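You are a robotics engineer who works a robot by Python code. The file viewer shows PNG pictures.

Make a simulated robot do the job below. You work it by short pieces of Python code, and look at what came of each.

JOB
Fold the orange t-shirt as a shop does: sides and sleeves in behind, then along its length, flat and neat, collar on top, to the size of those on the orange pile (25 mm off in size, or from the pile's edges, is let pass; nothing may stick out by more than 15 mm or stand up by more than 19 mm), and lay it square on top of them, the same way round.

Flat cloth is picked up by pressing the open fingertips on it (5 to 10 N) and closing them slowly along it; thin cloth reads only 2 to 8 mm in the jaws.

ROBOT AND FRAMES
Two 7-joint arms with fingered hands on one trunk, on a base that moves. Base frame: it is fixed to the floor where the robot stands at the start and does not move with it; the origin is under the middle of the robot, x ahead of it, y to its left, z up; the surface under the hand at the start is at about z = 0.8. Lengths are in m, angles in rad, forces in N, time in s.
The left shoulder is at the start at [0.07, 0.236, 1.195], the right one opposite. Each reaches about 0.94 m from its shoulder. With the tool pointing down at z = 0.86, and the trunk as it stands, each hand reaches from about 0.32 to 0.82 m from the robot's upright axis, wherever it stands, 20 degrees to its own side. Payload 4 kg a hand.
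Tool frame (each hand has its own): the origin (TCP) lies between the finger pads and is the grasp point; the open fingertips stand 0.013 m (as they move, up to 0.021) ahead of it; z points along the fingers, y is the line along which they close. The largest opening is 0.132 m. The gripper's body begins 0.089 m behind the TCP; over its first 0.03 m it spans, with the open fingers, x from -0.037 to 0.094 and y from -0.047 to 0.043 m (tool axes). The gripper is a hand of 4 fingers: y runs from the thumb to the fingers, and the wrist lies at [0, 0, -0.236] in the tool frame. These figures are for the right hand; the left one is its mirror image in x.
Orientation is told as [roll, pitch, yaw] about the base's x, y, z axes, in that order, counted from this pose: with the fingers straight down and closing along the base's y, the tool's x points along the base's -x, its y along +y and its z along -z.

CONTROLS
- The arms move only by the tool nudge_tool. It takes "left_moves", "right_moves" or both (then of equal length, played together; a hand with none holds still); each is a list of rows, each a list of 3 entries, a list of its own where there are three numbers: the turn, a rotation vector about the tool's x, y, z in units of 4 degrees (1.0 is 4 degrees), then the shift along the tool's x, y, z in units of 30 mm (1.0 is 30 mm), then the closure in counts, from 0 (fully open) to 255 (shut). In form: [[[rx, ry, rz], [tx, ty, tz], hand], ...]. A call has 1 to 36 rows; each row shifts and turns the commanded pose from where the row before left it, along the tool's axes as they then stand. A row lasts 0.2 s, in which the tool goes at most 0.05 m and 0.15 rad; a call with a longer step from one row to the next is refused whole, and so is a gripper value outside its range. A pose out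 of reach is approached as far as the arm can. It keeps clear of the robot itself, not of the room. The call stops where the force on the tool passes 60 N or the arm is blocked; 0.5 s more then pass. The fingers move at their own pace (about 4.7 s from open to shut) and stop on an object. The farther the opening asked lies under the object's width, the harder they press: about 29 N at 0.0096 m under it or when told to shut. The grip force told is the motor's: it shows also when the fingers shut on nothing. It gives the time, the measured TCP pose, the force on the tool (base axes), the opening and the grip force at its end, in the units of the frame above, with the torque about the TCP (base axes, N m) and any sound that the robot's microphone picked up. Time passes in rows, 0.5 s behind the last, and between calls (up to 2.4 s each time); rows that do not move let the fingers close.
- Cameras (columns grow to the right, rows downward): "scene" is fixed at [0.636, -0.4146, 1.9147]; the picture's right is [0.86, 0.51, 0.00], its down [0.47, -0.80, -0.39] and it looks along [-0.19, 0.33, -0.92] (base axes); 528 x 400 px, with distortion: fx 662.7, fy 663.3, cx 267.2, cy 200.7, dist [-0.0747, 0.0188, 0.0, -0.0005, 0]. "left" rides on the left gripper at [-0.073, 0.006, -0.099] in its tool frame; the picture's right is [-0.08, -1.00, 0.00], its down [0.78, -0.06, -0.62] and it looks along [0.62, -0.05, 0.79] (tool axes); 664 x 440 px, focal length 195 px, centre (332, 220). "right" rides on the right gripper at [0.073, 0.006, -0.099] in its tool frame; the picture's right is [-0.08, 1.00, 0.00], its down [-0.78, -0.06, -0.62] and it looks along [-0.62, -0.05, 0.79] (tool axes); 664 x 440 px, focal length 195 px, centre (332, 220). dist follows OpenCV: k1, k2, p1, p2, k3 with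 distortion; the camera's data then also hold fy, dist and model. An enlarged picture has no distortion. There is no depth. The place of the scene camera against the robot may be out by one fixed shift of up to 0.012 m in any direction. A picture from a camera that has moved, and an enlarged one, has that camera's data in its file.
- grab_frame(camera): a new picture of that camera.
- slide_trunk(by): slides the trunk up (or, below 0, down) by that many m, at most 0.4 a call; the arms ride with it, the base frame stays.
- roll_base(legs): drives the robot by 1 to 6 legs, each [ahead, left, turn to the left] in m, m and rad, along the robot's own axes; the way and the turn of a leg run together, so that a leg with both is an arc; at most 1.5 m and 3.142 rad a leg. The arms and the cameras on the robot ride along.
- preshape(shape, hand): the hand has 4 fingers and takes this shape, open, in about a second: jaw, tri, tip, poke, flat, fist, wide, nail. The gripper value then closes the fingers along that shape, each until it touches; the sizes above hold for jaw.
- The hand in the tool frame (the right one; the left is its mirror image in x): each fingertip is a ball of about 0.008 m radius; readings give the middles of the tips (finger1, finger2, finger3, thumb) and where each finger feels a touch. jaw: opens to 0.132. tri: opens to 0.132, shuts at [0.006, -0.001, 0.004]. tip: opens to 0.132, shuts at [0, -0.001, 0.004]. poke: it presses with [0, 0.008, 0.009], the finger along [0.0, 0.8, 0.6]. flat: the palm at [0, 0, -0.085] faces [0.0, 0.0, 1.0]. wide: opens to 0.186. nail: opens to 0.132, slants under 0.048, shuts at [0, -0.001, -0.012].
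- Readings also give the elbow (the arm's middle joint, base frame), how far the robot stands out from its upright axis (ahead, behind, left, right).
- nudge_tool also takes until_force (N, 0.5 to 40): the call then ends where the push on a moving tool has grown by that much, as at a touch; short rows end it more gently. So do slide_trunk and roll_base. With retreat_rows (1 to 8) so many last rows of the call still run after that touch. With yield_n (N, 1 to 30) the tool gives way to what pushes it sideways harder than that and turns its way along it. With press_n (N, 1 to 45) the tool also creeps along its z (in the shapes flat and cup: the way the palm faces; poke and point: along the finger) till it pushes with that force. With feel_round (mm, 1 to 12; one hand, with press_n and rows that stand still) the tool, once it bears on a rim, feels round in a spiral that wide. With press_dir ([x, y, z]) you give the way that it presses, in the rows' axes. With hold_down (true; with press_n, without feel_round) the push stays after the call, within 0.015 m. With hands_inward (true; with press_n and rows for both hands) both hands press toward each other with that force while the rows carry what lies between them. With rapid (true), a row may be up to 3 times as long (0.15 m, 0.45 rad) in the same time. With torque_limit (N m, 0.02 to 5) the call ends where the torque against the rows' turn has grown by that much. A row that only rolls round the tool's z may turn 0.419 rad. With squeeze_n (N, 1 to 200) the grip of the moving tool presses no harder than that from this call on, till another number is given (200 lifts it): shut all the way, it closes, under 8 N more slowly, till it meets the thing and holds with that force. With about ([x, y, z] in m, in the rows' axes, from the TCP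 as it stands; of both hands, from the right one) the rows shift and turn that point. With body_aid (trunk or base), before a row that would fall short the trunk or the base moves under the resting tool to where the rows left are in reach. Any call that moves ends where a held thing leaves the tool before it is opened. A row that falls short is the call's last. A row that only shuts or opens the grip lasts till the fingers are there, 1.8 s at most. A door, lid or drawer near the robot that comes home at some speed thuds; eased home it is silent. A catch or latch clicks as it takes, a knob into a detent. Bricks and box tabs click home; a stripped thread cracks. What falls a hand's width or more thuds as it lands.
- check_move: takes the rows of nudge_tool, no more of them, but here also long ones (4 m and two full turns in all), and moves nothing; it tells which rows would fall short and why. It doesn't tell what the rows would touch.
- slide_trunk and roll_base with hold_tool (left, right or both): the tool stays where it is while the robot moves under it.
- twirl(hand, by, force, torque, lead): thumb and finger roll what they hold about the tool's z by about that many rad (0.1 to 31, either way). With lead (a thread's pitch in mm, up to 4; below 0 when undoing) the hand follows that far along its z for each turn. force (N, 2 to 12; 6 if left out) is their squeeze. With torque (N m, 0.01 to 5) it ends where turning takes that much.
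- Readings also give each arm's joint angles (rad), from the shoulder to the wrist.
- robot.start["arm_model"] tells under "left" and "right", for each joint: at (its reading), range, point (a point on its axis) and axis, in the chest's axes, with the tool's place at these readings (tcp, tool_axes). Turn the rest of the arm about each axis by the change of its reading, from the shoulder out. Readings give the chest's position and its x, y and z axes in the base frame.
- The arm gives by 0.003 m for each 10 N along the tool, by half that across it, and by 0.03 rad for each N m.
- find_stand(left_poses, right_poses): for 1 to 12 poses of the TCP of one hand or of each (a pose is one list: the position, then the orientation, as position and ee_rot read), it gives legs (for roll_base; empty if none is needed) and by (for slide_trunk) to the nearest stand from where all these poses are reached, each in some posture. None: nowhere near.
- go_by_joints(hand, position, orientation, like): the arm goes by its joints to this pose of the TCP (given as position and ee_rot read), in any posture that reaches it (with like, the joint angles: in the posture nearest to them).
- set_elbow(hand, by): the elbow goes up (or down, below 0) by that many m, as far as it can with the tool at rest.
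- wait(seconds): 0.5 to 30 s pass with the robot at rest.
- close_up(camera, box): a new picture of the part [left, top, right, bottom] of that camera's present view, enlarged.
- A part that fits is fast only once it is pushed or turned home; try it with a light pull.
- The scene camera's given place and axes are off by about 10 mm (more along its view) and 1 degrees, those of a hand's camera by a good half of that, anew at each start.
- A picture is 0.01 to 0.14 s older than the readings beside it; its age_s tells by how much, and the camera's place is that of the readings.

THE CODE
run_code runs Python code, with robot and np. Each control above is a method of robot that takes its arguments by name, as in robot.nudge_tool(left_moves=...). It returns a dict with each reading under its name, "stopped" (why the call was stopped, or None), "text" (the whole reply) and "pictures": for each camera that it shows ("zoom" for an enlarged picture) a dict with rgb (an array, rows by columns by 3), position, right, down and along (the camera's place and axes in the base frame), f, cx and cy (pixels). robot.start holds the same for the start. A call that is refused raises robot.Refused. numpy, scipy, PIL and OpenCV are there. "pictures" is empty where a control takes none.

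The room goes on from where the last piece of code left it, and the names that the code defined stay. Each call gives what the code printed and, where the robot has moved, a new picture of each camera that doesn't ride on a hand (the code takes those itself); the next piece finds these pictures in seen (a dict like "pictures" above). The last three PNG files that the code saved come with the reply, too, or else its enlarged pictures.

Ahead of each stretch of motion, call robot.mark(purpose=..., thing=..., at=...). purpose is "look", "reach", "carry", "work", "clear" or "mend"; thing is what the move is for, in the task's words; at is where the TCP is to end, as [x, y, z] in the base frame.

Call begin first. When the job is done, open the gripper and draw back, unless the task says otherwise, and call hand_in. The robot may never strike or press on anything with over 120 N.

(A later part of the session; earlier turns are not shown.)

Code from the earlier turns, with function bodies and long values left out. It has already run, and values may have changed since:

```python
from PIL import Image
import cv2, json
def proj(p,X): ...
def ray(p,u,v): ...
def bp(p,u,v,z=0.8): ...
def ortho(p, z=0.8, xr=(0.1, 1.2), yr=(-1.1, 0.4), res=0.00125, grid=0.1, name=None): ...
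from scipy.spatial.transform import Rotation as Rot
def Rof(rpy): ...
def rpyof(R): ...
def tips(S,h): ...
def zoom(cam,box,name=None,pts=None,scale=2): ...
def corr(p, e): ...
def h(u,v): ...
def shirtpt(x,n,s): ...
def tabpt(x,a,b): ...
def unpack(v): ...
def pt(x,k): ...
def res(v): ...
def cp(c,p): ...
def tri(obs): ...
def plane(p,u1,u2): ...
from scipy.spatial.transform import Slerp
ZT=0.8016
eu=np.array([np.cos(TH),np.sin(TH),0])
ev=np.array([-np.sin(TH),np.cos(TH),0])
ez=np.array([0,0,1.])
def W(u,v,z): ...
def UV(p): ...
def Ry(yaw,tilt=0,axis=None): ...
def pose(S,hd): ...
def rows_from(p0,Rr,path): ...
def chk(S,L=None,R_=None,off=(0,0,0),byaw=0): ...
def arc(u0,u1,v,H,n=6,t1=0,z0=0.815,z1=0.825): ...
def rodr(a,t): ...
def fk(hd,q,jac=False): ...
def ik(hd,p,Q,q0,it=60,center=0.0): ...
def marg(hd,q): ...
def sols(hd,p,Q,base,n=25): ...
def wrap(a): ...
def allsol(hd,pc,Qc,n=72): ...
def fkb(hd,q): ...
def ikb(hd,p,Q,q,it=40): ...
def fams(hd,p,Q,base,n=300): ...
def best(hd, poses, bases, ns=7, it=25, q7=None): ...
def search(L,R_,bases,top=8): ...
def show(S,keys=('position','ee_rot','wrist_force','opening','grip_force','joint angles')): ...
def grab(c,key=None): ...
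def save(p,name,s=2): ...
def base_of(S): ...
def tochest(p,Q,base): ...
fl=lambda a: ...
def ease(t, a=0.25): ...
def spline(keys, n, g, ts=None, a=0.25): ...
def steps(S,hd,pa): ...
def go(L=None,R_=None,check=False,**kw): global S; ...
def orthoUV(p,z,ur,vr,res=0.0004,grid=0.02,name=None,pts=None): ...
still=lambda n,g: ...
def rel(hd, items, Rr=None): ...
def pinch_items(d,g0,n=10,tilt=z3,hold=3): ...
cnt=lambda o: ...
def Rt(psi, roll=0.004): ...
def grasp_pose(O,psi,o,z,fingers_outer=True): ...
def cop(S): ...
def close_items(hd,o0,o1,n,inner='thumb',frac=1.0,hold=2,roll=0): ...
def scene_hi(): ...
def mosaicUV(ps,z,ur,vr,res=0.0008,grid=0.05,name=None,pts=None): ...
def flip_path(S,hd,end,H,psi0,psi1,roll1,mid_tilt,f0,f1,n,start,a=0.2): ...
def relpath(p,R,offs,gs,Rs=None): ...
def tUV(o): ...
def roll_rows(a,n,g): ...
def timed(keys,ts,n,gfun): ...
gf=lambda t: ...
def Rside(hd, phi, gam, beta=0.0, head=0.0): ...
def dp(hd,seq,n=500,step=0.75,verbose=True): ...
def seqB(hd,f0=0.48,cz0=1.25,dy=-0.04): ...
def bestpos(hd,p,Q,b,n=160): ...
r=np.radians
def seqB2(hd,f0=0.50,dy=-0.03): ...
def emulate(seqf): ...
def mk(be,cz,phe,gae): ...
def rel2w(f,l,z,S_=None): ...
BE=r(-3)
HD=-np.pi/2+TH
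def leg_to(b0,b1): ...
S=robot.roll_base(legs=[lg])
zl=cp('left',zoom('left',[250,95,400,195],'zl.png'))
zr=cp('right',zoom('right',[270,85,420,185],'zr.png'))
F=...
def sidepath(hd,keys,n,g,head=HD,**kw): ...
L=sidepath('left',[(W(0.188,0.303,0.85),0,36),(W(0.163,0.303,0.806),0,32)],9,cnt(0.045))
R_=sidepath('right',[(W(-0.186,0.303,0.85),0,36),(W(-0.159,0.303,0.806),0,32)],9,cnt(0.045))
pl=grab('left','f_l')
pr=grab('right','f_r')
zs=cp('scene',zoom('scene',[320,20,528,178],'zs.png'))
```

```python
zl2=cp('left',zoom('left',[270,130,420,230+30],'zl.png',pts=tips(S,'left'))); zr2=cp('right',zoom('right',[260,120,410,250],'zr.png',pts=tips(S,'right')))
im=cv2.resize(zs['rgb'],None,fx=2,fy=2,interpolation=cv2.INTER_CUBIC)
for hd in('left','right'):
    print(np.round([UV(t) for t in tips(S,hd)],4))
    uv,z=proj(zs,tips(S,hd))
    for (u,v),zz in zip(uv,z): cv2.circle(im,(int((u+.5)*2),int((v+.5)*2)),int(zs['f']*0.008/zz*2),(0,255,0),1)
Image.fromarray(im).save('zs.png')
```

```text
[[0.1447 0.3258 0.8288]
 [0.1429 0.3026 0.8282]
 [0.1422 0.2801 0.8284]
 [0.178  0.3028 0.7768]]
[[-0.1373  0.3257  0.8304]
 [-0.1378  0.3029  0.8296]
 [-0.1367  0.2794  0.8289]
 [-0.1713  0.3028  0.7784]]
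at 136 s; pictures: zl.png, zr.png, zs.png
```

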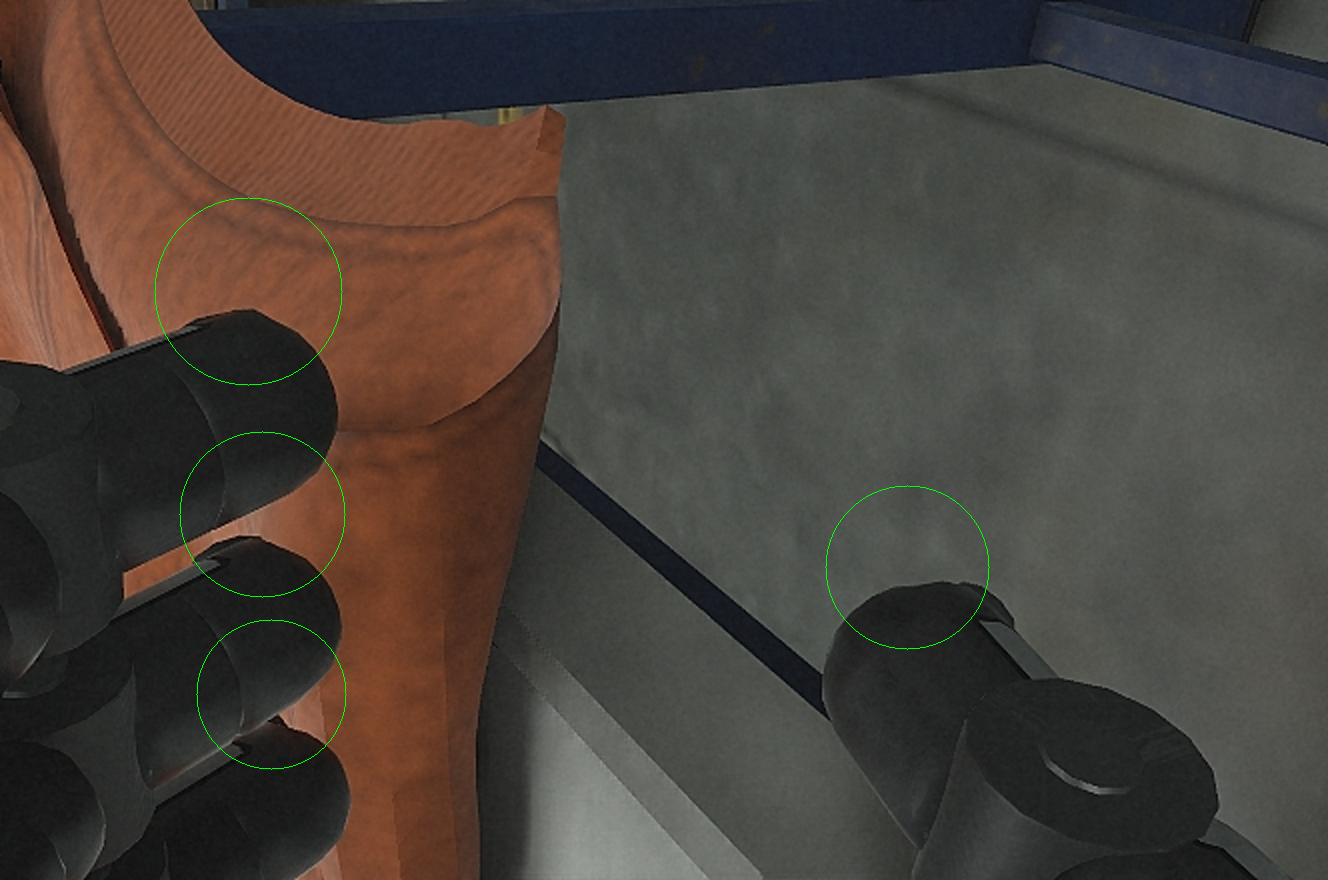

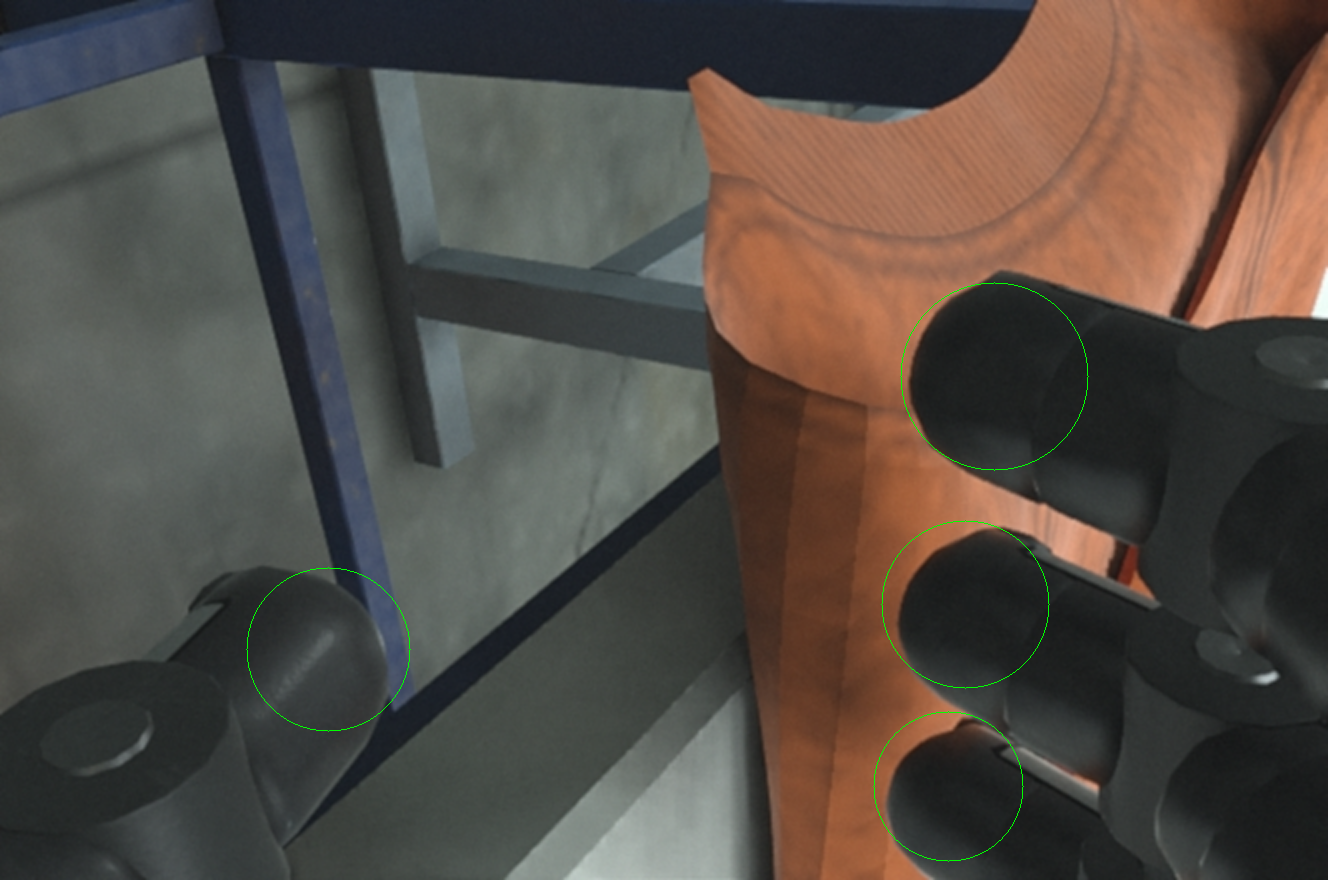

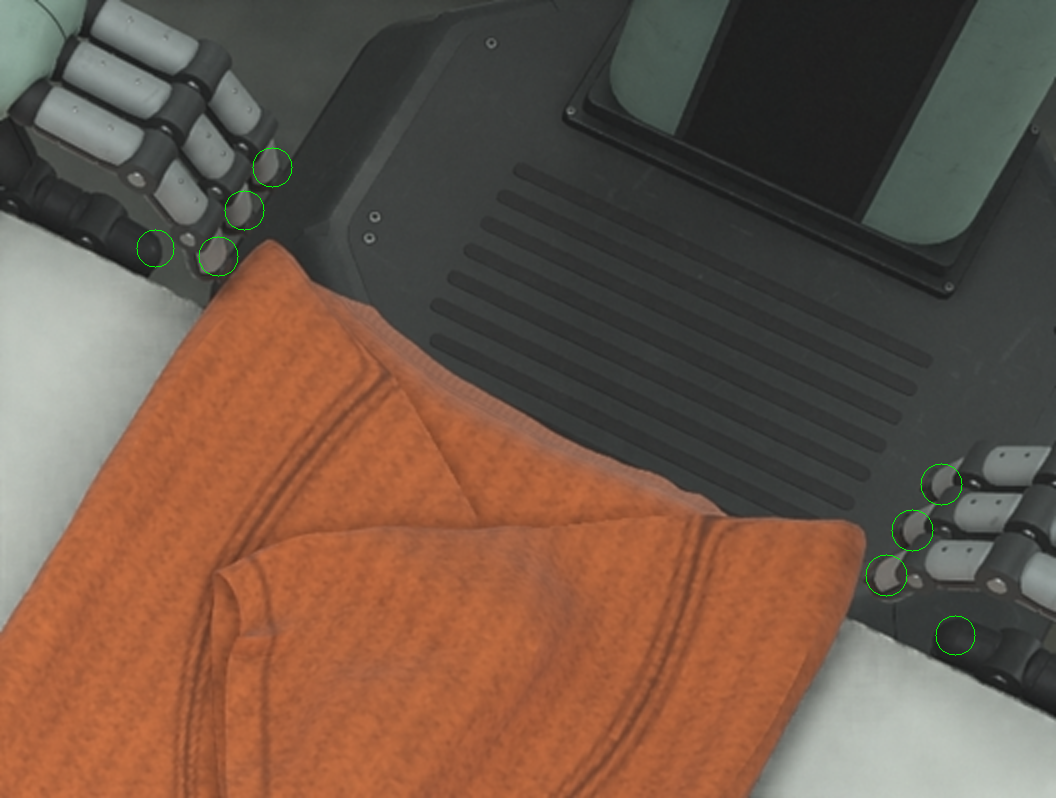

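```python
for hd,p in(('left',zl2),('right',zr2)): print(hd,np.round(proj(p,tips(S,hd))[0]*2))
print('far corner',tUV([(zl,h(1082,485)),(zl2,h(557,320)),(zs,h(862,530))]), tUV([(zl,h(1082,485)),(zl2,h(557,320))]))
print('near corner',tUV([(zr,h(183,412)),(zr2,h(712,318)),(zs,h(272,240))]), tUV([(zr,h(183,412)),(zr2,h(712,318))]))
print('far collar tip',tUV([(zl,h(970,298)),(zl2,h(548,106))]),'near',tUV([(zr,h(272,232)),(zr2,h(708,68))]))
# table top edge as a line: intersect planes from two views
def edge_vz(p1,q1,p2,q2,u0):
    A=[];b=[]
    for p,q in((p1,q1),(p2,q2)):
        n=np.cross(ray(p,*h(*q[0])),ray(p,*h(*q[1]))); n/=np.linalg.norm(n); A.append([n@ev,n@ez]); b.append(n@(p['position']-W(u0,0,0)))
    return np.round(np.linalg.solve(A,b),4)
print(edge_vz(zl,[(1075,735),(1290,857)],zl2,[(530,680),(712,878)],0.14), edge_vz(zr,[(0,795),(225,695)],zr2,[(745,680),(568,878)],-0.14))
for p,qs in((zl2,[(530,680),(712,878)]),(zr2,[(745,680),(568,878)])): print([np.round(UV(bp(p,*h(*q),ZT))[:2],4) for q in qs])
```

```text
left [[247. 398.]
 [264. 612.]
 [275. 784.]
 [922. 660.]]
right [[1021.  381.]
 [ 987.  618.]
 [ 966.  803.]
 [ 317.  665.]]
far corner (array([0.1278, 0.3156, 0.7909]), [array([  9.2, -19.4]), array([-12.9,  17.9]), array([-1.7,  1.9])]) (array([0.115 , 0.3089, 0.7782]), [array([ -3. , -11.9]), array([ 3.7, 14.5])])
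near corner (array([-0.1274,  0.3198,  0.7954]), [array([-3.1, -4.6]), array([-1.1, 12.1]), array([ 2. , -0.5])]) (array([-0.1242,  0.3193,  0.7932]), [array([ 1.6, -5.7]), array([-2.4,  7.4])])
far collar tip (array([0.0688, 0.3233, 0.7535]), [array([-0.5, -3.7]), array([0.7, 4.2])]) near (array([-0.087 ,  0.3349,  0.7721]), [array([ 0.3, -2.9]), array([-0.6,  3.5])])
[0.2731 0.7909] [0.2804 0.7993]
[array([0.1482, 0.2886]), array([0.1808, 0.2886])]
[array([-0.1336,  0.2839]), array([-0.1678,  0.2833])]
at 136 s; pictures: none, as the robot has not moved
```

```python
def scoop(hd):
    s=1 if hd=='left' else -1; off=0.002
    p0,R0=pose(S,hd); Rg=Rside(hd,0,r(32),BE,HD); R1=Rside(hd,0,r(28),BE,HD)
    keys=[(p0,R0),(W(off+s*0.135,0.301,0.803),Rg),(W(off+s*0.098,0.300,0.803),Rg),(W(off+s*0.097,0.298,0.820),Rg),(W(off+s*0.100,0.291,0.838),R1),(W(off+s*0.102,0.283,0.841),R1)]
    ts=[0,0.2,0.44,0.64,0.86,1]
    return timed(keys,ts,16,lambda t:cnt(np.interp(t,[0,0.12,0.44,0.86,1],[0.046,0.054,0.054,0.028,0.026])))
L,R_=scoop('left'),scoop('right'); go(L,R_,check=True)
robot.mark(purpose='reach',thing='shoulders of the orange t-shirt',at=fl(L[-1][0]))
go(L,R_)
pl=grab('left','g_l'); pr=grab('right','g_r')
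zl2=cp('left',zoom('left',[230,100,440,280],'zl.png')); zr2=cp('right',zoom('right',[230,100,440,280],'zr.png'))
zs=cp('scene',zoom('scene',[320,20,528,178],'zs.png'))
```

```text
[(np.float64(0.012), np.float64(0.02)), (np.float64(0.012), np.float64(0.02))]
every row is in reach
t 139.6 stopped None base [0.5796, 0.7894, -1.593] chest [0.5759, 0.7858, 1.2659]
  left uv [0.1044 0.2818 0.8418] {'position': [0.6687, 0.2787, 0.8418], 'ee_rot': [1.089, -0.028, 1.501], 'wrist_force': [0.0, 0.3, -0.3], 'opening': 0.0293, 'grip_force': 0.0, 'joint angles': [1.07, 0.895, -1.625, 1.506, -0.527, 0.674, 0.653]}
  right uv [-0.1007  0.2828  0.8403] {'position': [0.4638, 0.2856, 0.8403], 'ee_rot': [1.091, 0.025, -1.552], 'wrist_force': [0.6, -0.9, 0.4], 'opening': 0.0287, 'grip_force': 0.5, 'joint angles': [1.164, 0.883, -1.792, 1.525, -0.379, 0.682, 0.738]}
  extra {"left joints allow a turn about the tool's z of": [4.189, -2.618], "right joints allow a turn about the tool's z of": [2.618, -4.189]}
at 140 s; pictures: scene, zl.png, zr.png, zs.png
```

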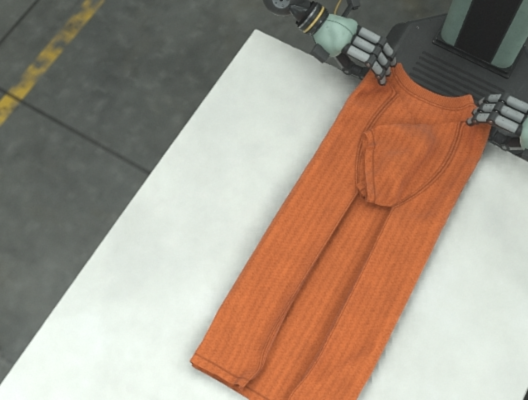

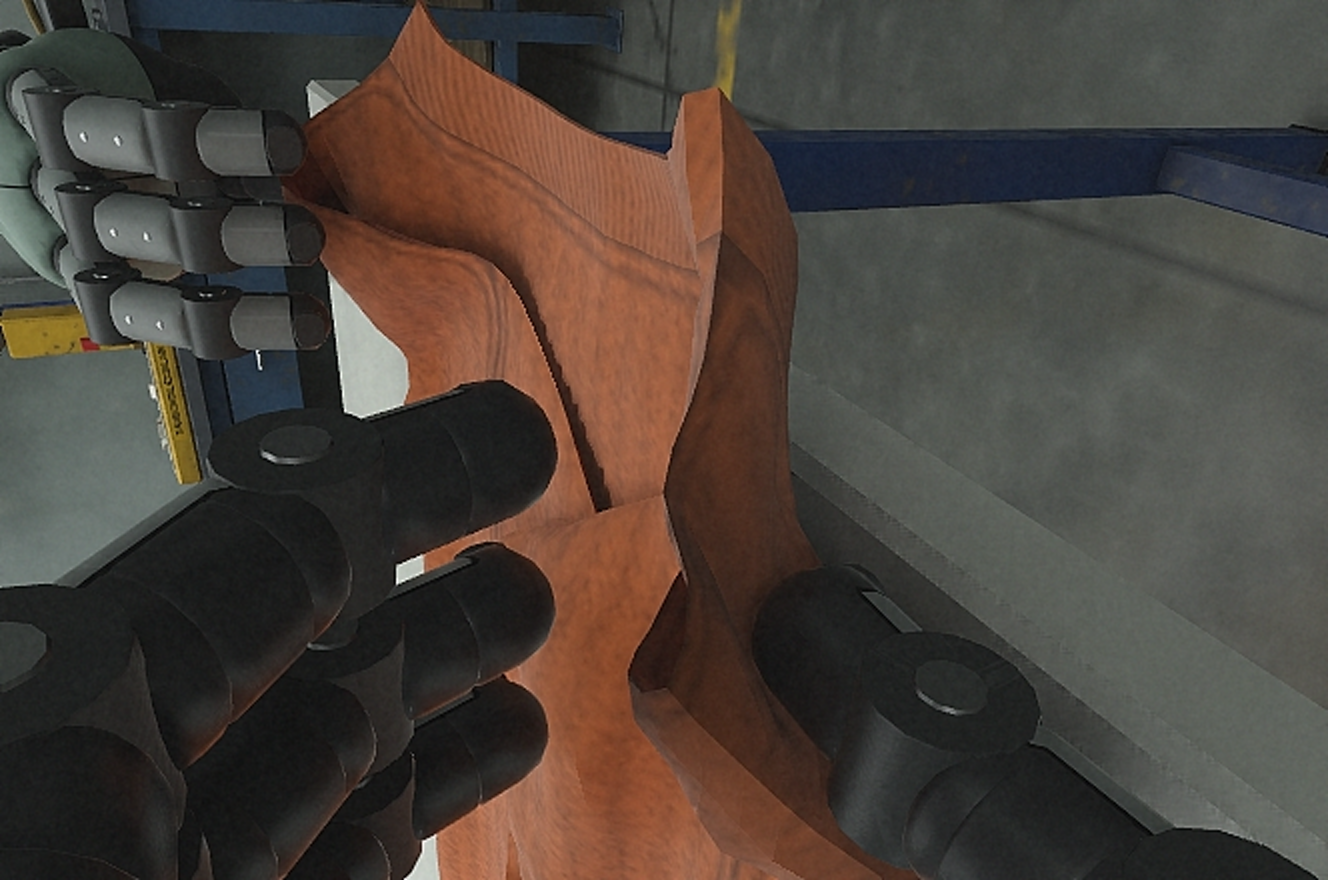

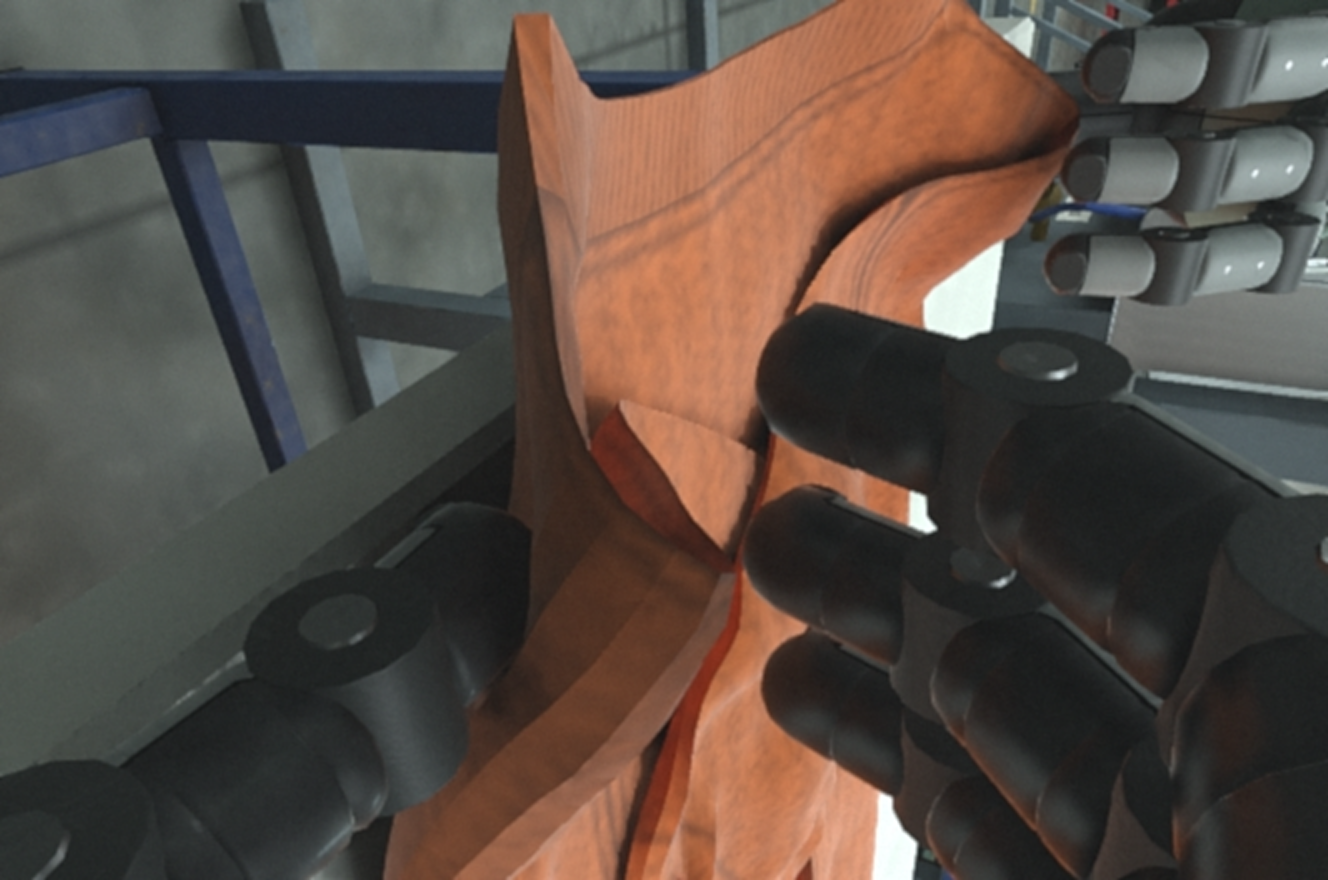

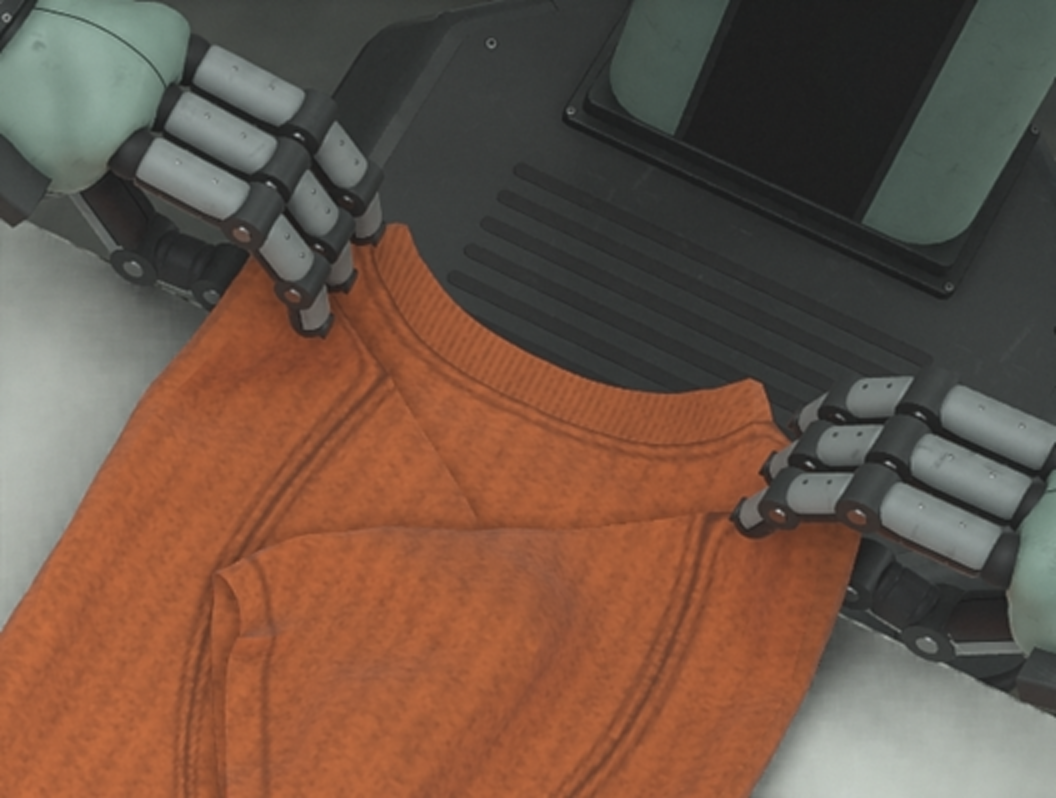

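```python
F={'farcorner':[(zl2,(640,690)),(zr2,(1078,120))],'nearcorner':[(zr2,(730,570)),(zl2,(285,180))],
'near seam':[(zl2,(505,272)),(zs,(385,372))],'far seam':[(zr2,(880,205)),(zs,(708,515))],'near collar tip':[(zl2,(420,0)),(zr2,(533,15)),(zs,(402,224))],'far collar tip':[(zl2,(705,90)),(zs,(755,380))],'near collar base':[(zl2,(390,58)),(zr2,(545,188))],'far collar base':[(zl2,(718,235)),(zr2,(945,0))]}
for k,o in F.items(): print(k,tUV([(p,h(*q)) for p,q in o]))
for hd in('left','right'): print(np.round([UV(t) for t in tips(S,hd)],4))
save(pl,'l.png'); save(pr,'r.png')
```

```text
farcorner (array([0.1224, 0.2912, 0.8547]), [array([-0.8,  0.6]), array([-0.3, -0.2])])
nearcorner (array([-0.1013,  0.2885,  0.8493]), [array([-6.2, -4.8]), array([-2.7,  1.9])])
near seam (array([-0.0589,  0.2772,  0.8035]), [array([-4.5, -5.7]), array([-0.1,  4.7])])
far seam (array([0.0748, 0.2791, 0.8149]), [array([-0.4,  0.6]), array([ 0.4, -0.3])])
near collar tip (array([-0.0809,  0.3373,  0.8164]), [array([-5.7, -7.8]), array([-10. ,  18.9]), array([3.3, 1.2])])
far collar tip (array([0.0659, 0.3379, 0.82  ]), [array([-1.4, -2.1]), array([-0. ,  0.8])])
near collar base (array([-0.0839,  0.3224,  0.8209]), [array([ 0.8, -2.7]), array([2.5, 5.3])])
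far collar base (array([0.0827, 0.3242, 0.8256]), [array([ 0.6, -1.2]), array([0.2, 0.7])])
[[0.0912 0.3053 0.8598]
 [0.0896 0.2817 0.8589]
 [0.0877 0.2589 0.8596]
 [0.1132 0.2822 0.8192]]
[[-0.0874  0.3051  0.8583]
 [-0.0863  0.283   0.8563]
 [-0.0849  0.2603  0.8576]
 [-0.1087  0.2833  0.8187]]
at 140 s; pictures: l.png, r.png
```

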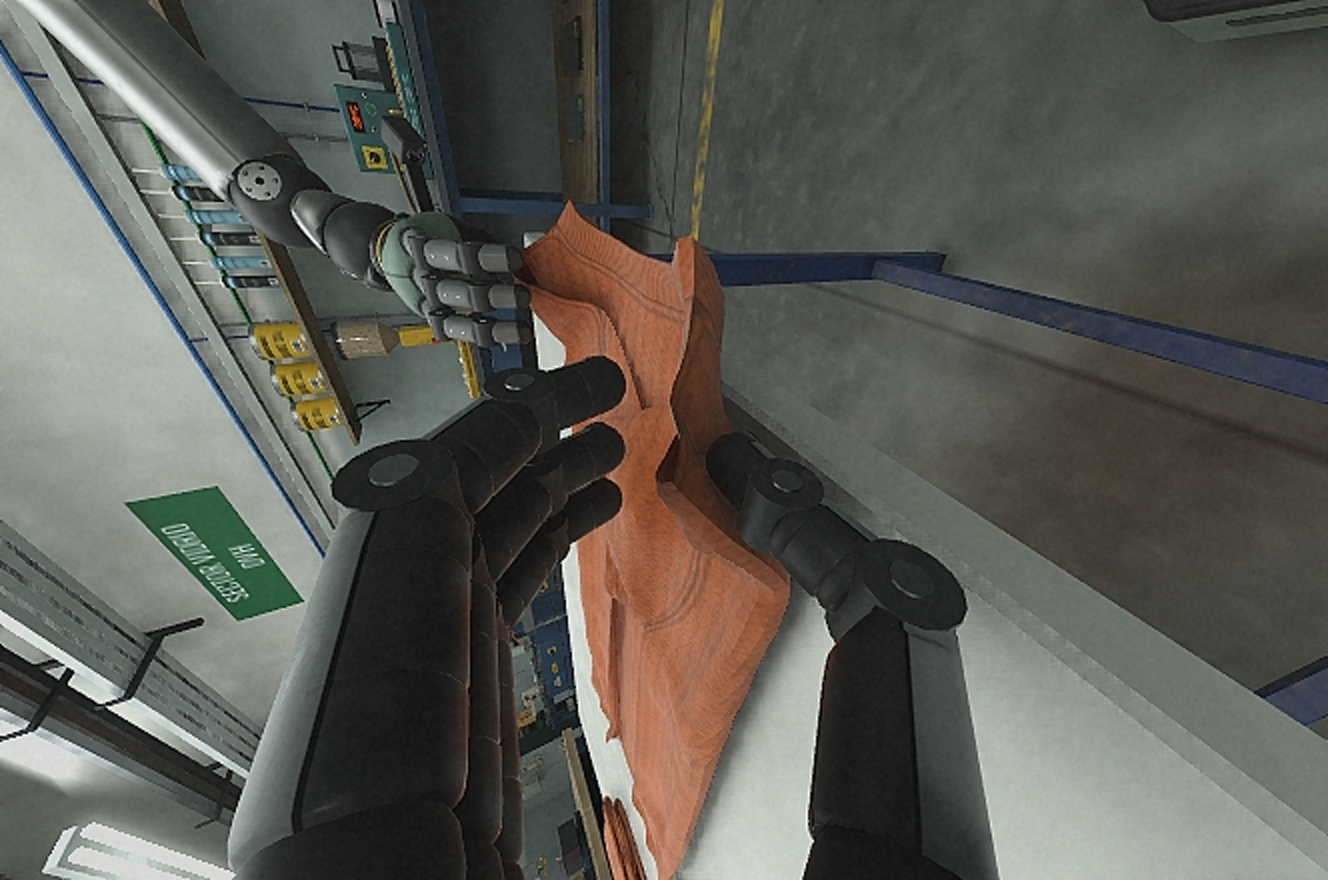

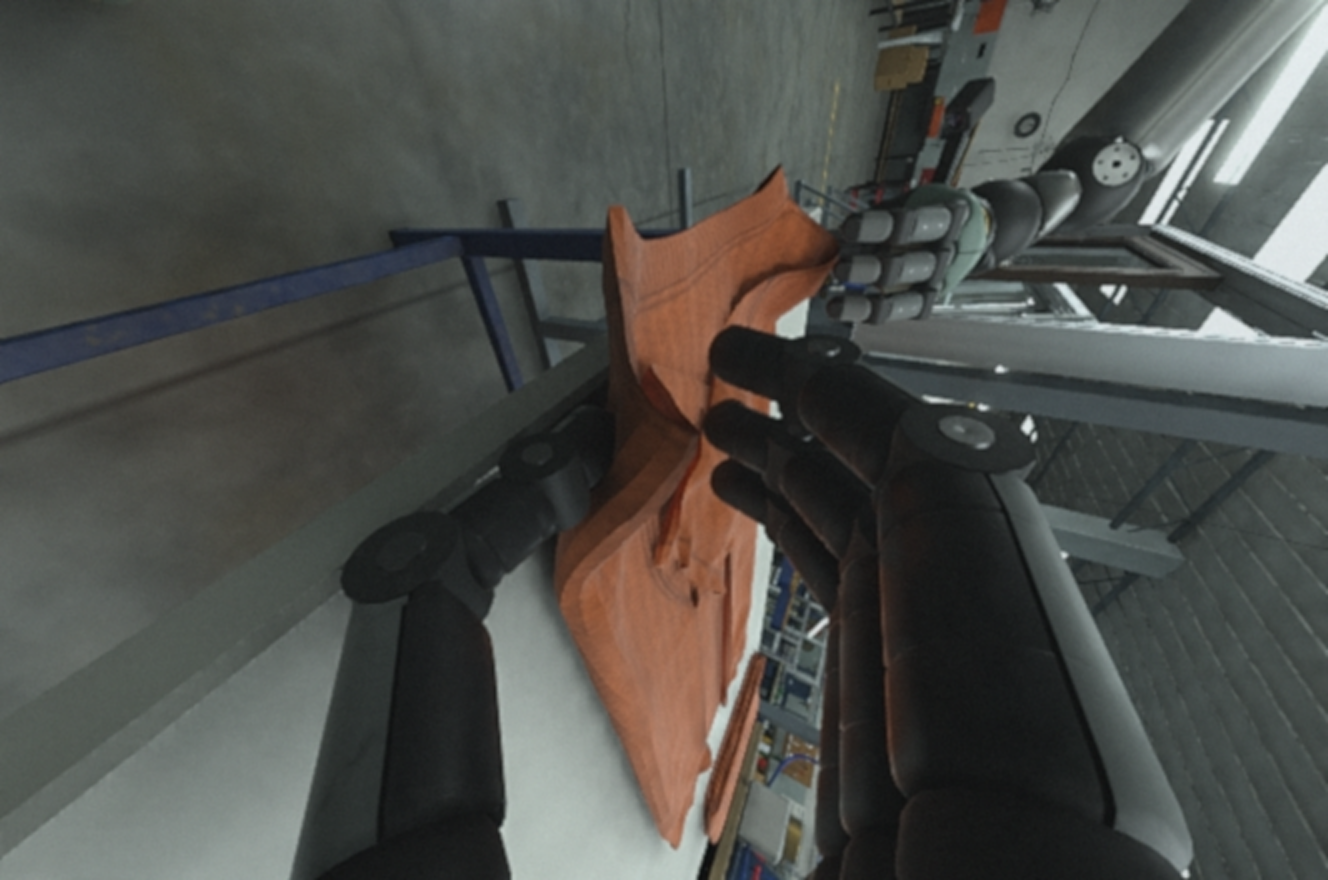

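```python
P0,R0=pose(S,'left')
def on_tool_x(p,uv,x):
    o=R0.T@(p['position']-P0); d=R0.T@ray(p,*uv); return o+d*(x-o[0])/d[0]
J=[on_tool_x(zl2,h(950,688),-0.011),on_tool_x(pl,h(908,575),-0.013)]
print(np.round(J,4), np.round(on_tool_x(zl2,h(1040,715),-0.010)-J[0],4), np.round(on_tool_x(pl,h(967,612),-0.012)-J[1],4))
print('finger joints',np.round([on_tool_x(zl2,h(295,443),-0.033),on_tool_x(pl,h(393,468),-0.034)],4))
# fold-edge line and flap plane
print('kink',UV(bp(pl,*h(785,590),0.812)),UV(bp(pr,*h(558,590),0.812)))
for ph,ga in[(0,28),(30,28),(35,28),(40,25),(45,25)]:
    Rq=Rside('left',r(ph),r(ga),BE,HD); th=np.array([0,-0.0245,0.004]); P=W(0.115,0.275,0.814)-Rq@th
    print(ph,ga,'TCP',np.round(UV(P),3),'y',np.round([Rq[:,1]@eu,Rq[:,1]@ev,Rq[2,1]],2),'joints',[np.round(UV(P+Rq@np.array([0,j[1],j[2]])),3) for j in J],'f3',np.round(UV(P+Rq@np.array([0.023,0.022,0.005])),3))
```

```text
[[-0.011  -0.0296 -0.0191]
 [-0.013  -0.0468 -0.0465]] [ 0.001  -0.0092 -0.0023] [ 0.001  -0.0085 -0.0068]
finger joints [[-0.033   0.036  -0.0145]
 [-0.034   0.0467 -0.0452]]
kink [0.1391 0.2422 0.812 ] [-0.1351  0.2339  0.812 ]
0 28 TCP [0.107 0.275 0.838] y [-0.47 -0.    0.88] joints [array([0.138, 0.274, 0.82 ]), array([0.17 , 0.272, 0.818])] f3 [0.091 0.252 0.854]
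30 28 TCP [0.109 0.263 0.835] y [-0.41 -0.5   0.76] joints [array([0.138, 0.277, 0.82 ]), array([0.169, 0.284, 0.819])] f3 [0.1   0.232 0.838]
35 28 TCP [0.109 0.261 0.833] y [-0.38 -0.57  0.72] joints [array([0.138, 0.277, 0.821]), array([0.169, 0.286, 0.82 ])] f3 [0.101 0.23  0.835]
40 25 TCP [0.111 0.259 0.833] y [-0.32 -0.64  0.69] joints [array([0.138, 0.277, 0.819]), array([0.169, 0.287, 0.818])] f3 [0.104 0.228 0.832]
45 25 TCP [0.111 0.258 0.831] y [-0.3  -0.71  0.64] joints [array([0.138, 0.278, 0.82 ]), array([0.168, 0.289, 0.819])] f3 [0.106 0.226 0.828]
at 140 s; pictures: none, as the robot has not moved
```

```python
def pinch(hd,tgt,ph,ga):
    p0,R0=pose(S,hd); t0=tips(S,hd)[3]; R1=Rside(hd,r(ph),r(ga),BE,HD); sl=Slerp([0,1],Rot.from_matrix([R0,R1])); out=[]
    n=7; g0=cnt(0.029)
    for i in range(1,n+1):
        s=float(ease(np.array([i/n]),0.25)[0]); Rq=sl(min(s,1)).as_matrix(); t=t0+(tgt-t0)*s
        out.append((t-Rq@np.array([0,-0.0245,0.004]),Rq,cnt(0.026)))
    ops=[0.0235,0.018,0.0125,0.007,0.002,0,0,0]; gs=[cnt(0.02),cnt(0.0145),255,255,255,255,255,255]
    for i,(o,g) in enumerate(zip(ops,gs)):
        t=tgt+ez*0.004*min(1,(i+1)/6)
        out.append((t-R1@np.array([0,-0.010-o/2,0.004]),R1,g))
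    return out
L=pinch('left',W(0.114,0.278,0.816),38,29); R_=pinch('right',W(-0.107,0.279,0.8145),38,35)
go(L,R_,check=True)
robot.mark(purpose='reach',thing='shoulders of the orange t-shirt',at=fl(L[-1][0]))
go(L,R_,squeeze_n=12)
pl=grab('left','h_l'); pr=grab('right','h_r')
zl2=cp('left',zoom('left',[230,100,440,280],'zl.png')); zr2=cp('right',zoom('right',[230,100,440,280],'zr.png'))
zs=cp('scene',zoom('scene',[320,20,528,178],'zs.png')); cop(S)
```

```text
[(np.float64(0.005), np.float64(0.257)), (np.float64(0.008), np.float64(0.455))]
right hand would fall short: row 6, 7, 8, 9, 10, 11, 12, 13, 14, 15 (row 6: joint 5, 7 at its end (1 is at the shoulder); short by 0.003 m and 0.122 rad; another posture of the arm reaches the last pose; with body_aid the robot looks for a place from which the rows are in reach)
Traceback (most recent call last):
  File "code79", line 15, in <module>
    go(L,R_,squeeze_n=12)
    ~~^^^^^^^^^^^^^^^^^^^
  File "code18", line 27, in go
    S=robot.nudge_tool(**kw); show(S); return S
Refused: row 2 steps farther than a row can; nothing moved
at 140 s; pictures: scene
```

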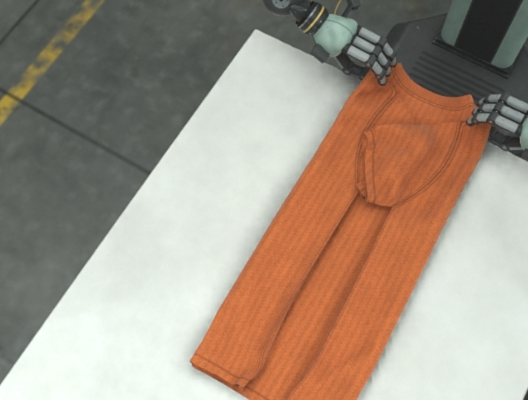

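```python
import types
names=set()
for k,v in list(globals().items()):
    if isinstance(v,types.FunctionType):
        for n_ in v.__code__.co_names:
            if n_ in globals() and not isinstance(globals()[n_],(types.FunctionType,types.ModuleType,type)): names.add((n_,k))
d={}
for a,b in names: d.setdefault(a,[]).append(b)
print(d)
```

```text
{'ev': ['orthoUV', 'UV', 'edge_vz', 'W', 'Ry'], 'MD': ['sols', 'dp', 'best', 'ik', 'fkb', 'bestpos', 'fk', 'marg', 'ikb', 'allsol', 'fams'], 'robot': ['scene_hi', 'go', 'show', 'chk', 'grab', 'zoom', 'emulate'], 'r': ['pinch', 'seqB2', 'scoop', 'sidepath'], 'ez': ['edge_vz', 'emulate', 'pinch', 'W'], 'S': ['emulate', 'scoop', 'pinch', 'go', 'close_items', 'rel', 'rel2w', 'sidepath'], 'BE': ['scoop', 'pinch', 'seqB2', 'sidepath'], 'CX': ['W', 'UV', 'orthoUV'], 'TH': ['Rt'], 'T': ['tips', 'allsol', 'rel', 'rpyof', 'fk', 'rows_from', 'cop', 'corr', 'on_tool_x', 'ik'], 'tipobs': ['res'], 'rng': ['bestpos', 'fams', 'dp', 'sols'], 'z3': ['pinch_items', 'close_items'], 'E': ['cp'], 'names': ['shirtpt'], 'full': ['allsol'], 'obs': ['res'], 'P0': ['on_tool_x'], 'lobs': ['res'], 'R0': ['rpyof', 'on_tool_x', 'Rof'], 'eu': ['orthoUV', 'UV', 'flip_path', 'W'], 'QN': ['best'], 'PICS': ['grab'], 'Y': ['arc'], 'HD': ['scoop', 'pinch']}
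at 140 s; pictures: none, as the robot has not moved
```

```python
R0=np.diag([-1.,1.,-1.])
for hd in('left','right'): print(np.round([UV(t) for t in tips(S,hd)],4))
def pinch(hd,tgt,ph,ga):
    p0,Q0=pose(S,hd); t0=tips(S,hd)[3]; R1=Rside(hd,r(ph),r(ga),BE,HD); sl=Slerp([0,1],Rot.from_matrix([Q0,R1])); out=[]
    n=7
    for i in range(1,n+1):
        s=float(ease(np.array([i/n]),0.25)[0]); Rq=sl(min(s,1)).as_matrix(); t=t0+(tgt-t0)*s
        out.append((t-Rq@np.array([0,-0.0245,0.004]),Rq,cnt(0.026)))
    ops=[0.0235,0.018,0.0125,0.007,0.002,0,0,0]; gs=[cnt(0.02),cnt(0.0145),255,255,255,255,255,255]
    for i,(o,g) in enumerate(zip(ops,gs)):
        t=tgt+ez*0.004*min(1,(i+1)/6)
        out.append((t-R1@np.array([0,-0.010-o/2,0.004]),R1,g))
    return out
L=pinch('left',W(0.114,0.278,0.816),38,29); R_=pinch('right',W(-0.107,0.279,0.8145),38,35)
go(L,R_,check=True)
print(UV(L[-1][0]),UV(R_[-1][0]))
```

```text
[[0.0912 0.3053 0.8598]
 [0.0896 0.2817 0.8589]
 [0.0877 0.2589 0.8596]
 [0.1132 0.2822 0.8192]]
[[-0.0874  0.3051  0.8583]
 [-0.0863  0.283   0.8563]
 [-0.0849  0.2603  0.8576]
 [-0.1087  0.2833  0.8187]]
[(np.float64(0.004), np.float64(0.125)), (np.float64(0.004), np.float64(0.129))]
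every row is in reach
[0.1137 0.2717 0.8287] [-0.1058  0.2727  0.8271]
at 140 s; pictures: scene
```

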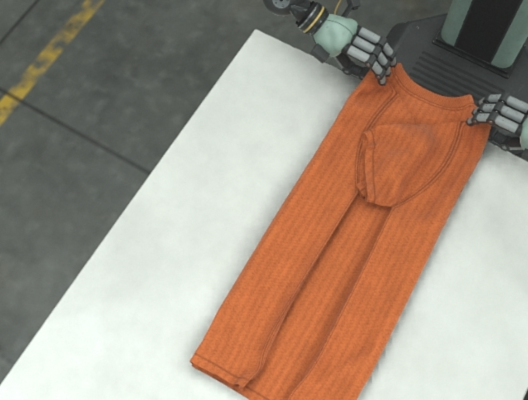

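```python
robot.mark(purpose='reach',thing='shoulders of the orange t-shirt',at=fl(L[-1][0]))
go(L,R_,squeeze_n=12)
pl=grab('left','h_l'); pr=grab('right','h_r')
zl2=cp('left',zoom('left',[230,100,440,280],'zl.png')); zr2=cp('right',zoom('right',[230,100,440,280],'zr.png'))
zs=cp('scene',zoom('scene',[320,20,528,178],'zs.png')); cop(S)
```

```text
t 143.4 stopped None base [0.5796, 0.7893, -1.593] chest [0.5759, 0.7858, 1.2642]
  left uv [0.1138 0.2723 0.8291] {'position': [0.6779, 0.2689, 0.8291], 'ee_rot': [0.988, -0.595, 1.848], 'wrist_force': [-0.1, 0.1, -0.2], 'opening': 0.0, 'grip_force': 11.4, 'joint angles': [0.993, 0.867, -1.51, 1.419, -0.627, 0.698, 1.215]}
  right uv [-0.1053  0.2725  0.8282] {'position': [0.4589, 0.2754, 0.8282], 'ee_rot': [0.862, 0.56, -1.978], 'wrist_force': [0.8, -1.9, 0.7], 'opening': 0.0, 'grip_force': 11.7, 'joint angles': [1.136, 0.866, -1.689, 1.513, -0.541, 0.581, 1.347]}
  extra {'left_mean force': [-0.04, 0.1, -0.19], 'right_mean force': [0.72, -1.78, 0.33], "left joints allow a turn about the tool's z of": [4.887, -2.094], "right joints allow a turn about the tool's z of": [1.92, -4.712]}
left F tool [ 0.  -0.2  0.2] centre of pressure x,y(+ = fingers) [0.041 0.083] [[-0.0235, 0.0017, 0.0059], [0.0004, 0.0084, 0.007], [0.0227, 0.0033, 0.0063], [0.0, -0.0135, 0.0048]] {}
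right F tool [-0.8  2.   0.2] centre of pressure x,y(+ = fingers) [ 0.269 -0.329] [[0.0232, -0.0014, 0.0037], [-0.0001, 0.0096, 0.0066], [-0.0229, 0.0019, 0.0059], [0.0011, -0.0087, 0.005]] {}
at 144 s; pictures: scene, zl.png, zr.png, zs.png
```

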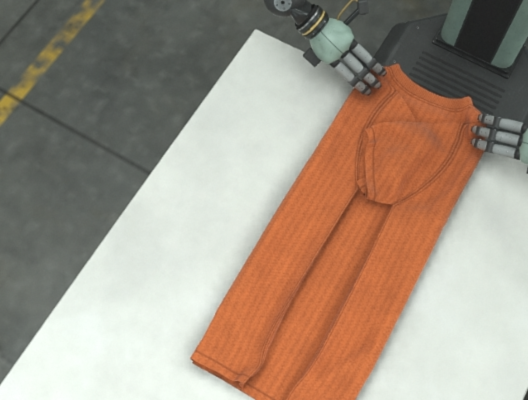

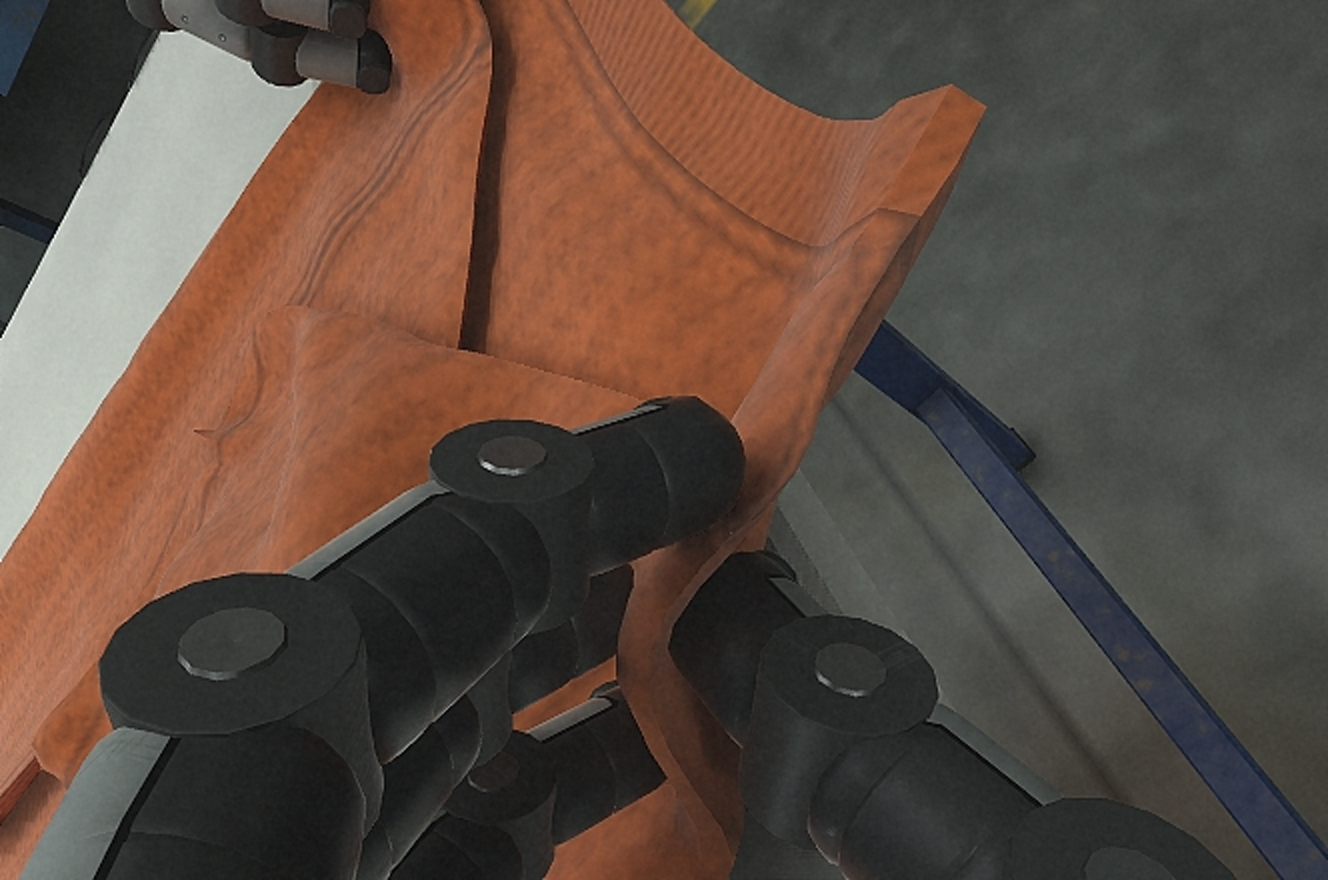

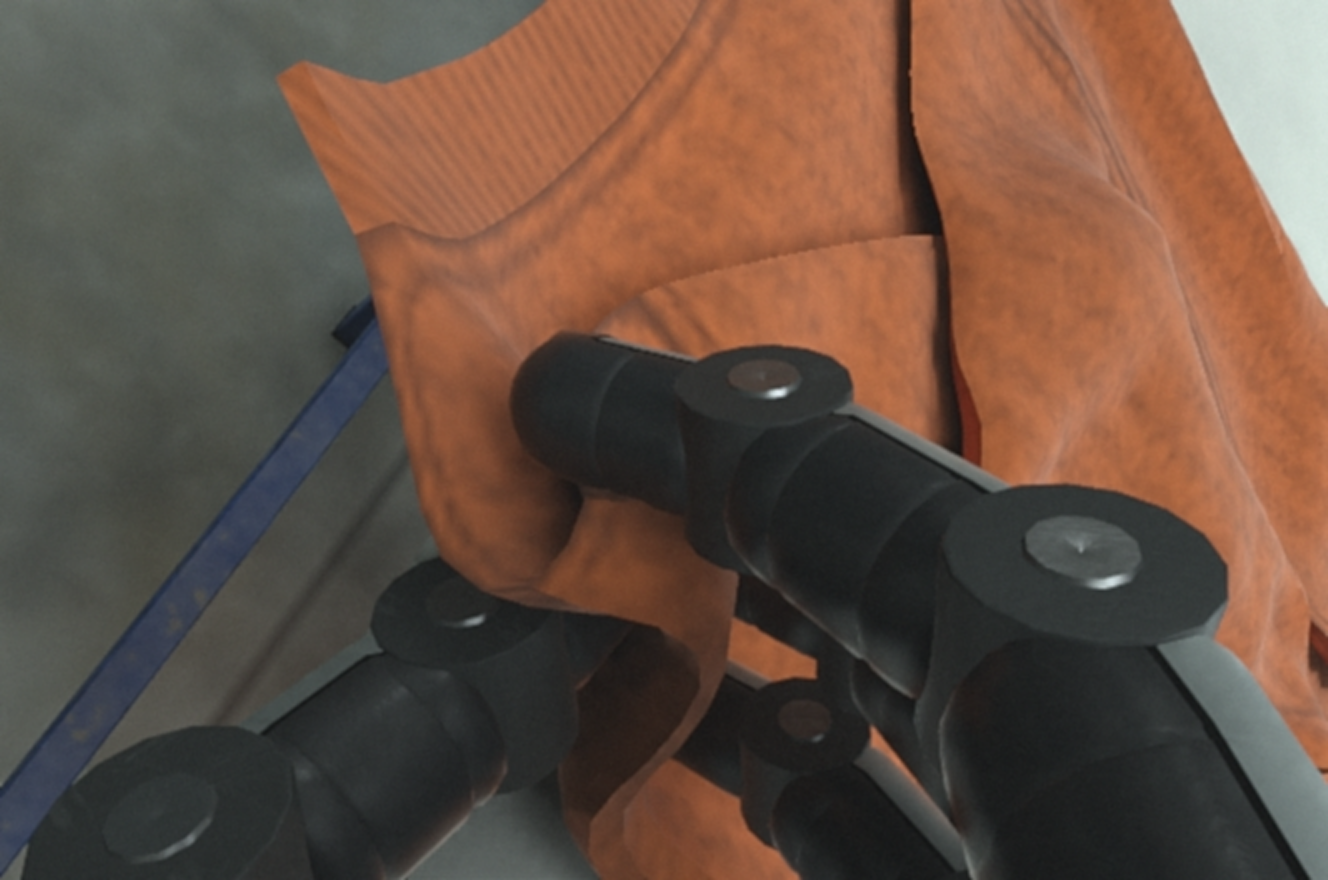

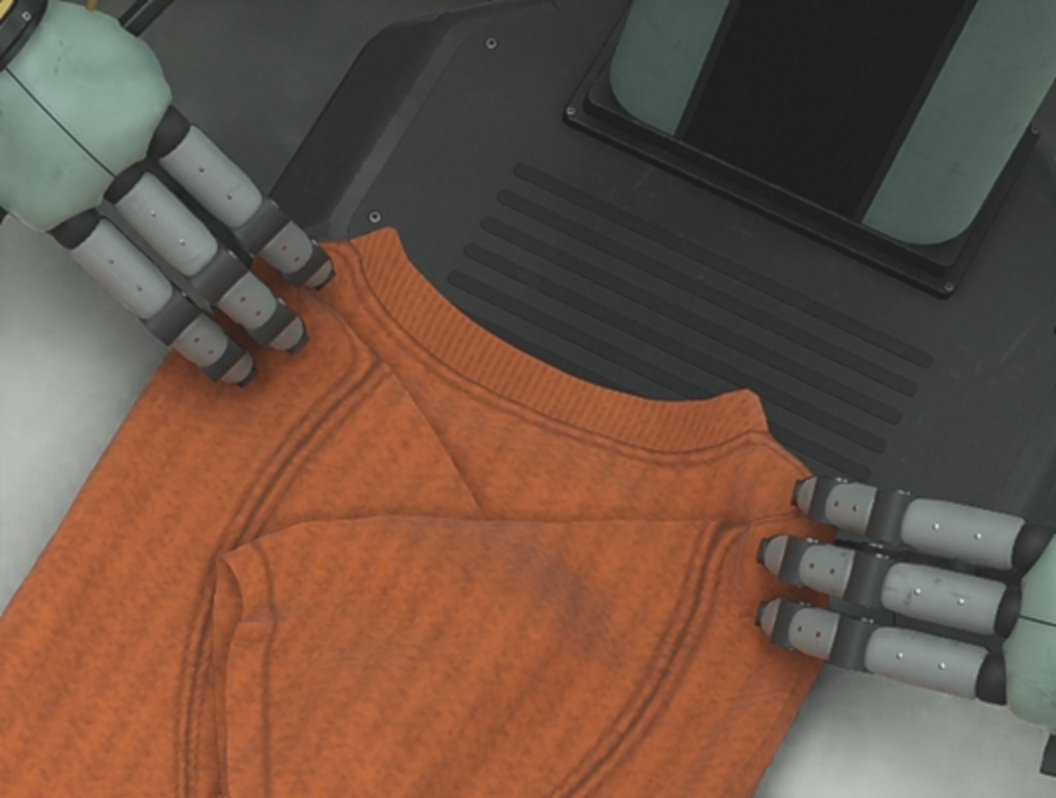

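```python
def on_x(hd,p,uv,x):
    p0,Q0=pose(S,hd); o=Q0.T@(p['position']-p0); d=Q0.T@ray(p,*uv); return np.round(o+d*(x-o[0])/d[0],4)
print(on_x('left',zl2,h(640,640),0),on_x('left',zl2,h(640,640),-0.003),on_x('right',zr2,h(715,660),0),on_x('right',zr2,h(715,660),0.003))
save(pl,'l.png'); save(pr,'r.png')
print(S['trunk travel left (down, up)'])
```

```text
[ 0.      0.003  -0.0015] [-0.003   0.0031 -0.0049] [ 0.      0.0064 -0.0146] [ 0.003   0.0063 -0.0178]
[-0.744, 0.196]
at 144 s; pictures: l.png, r.png
```

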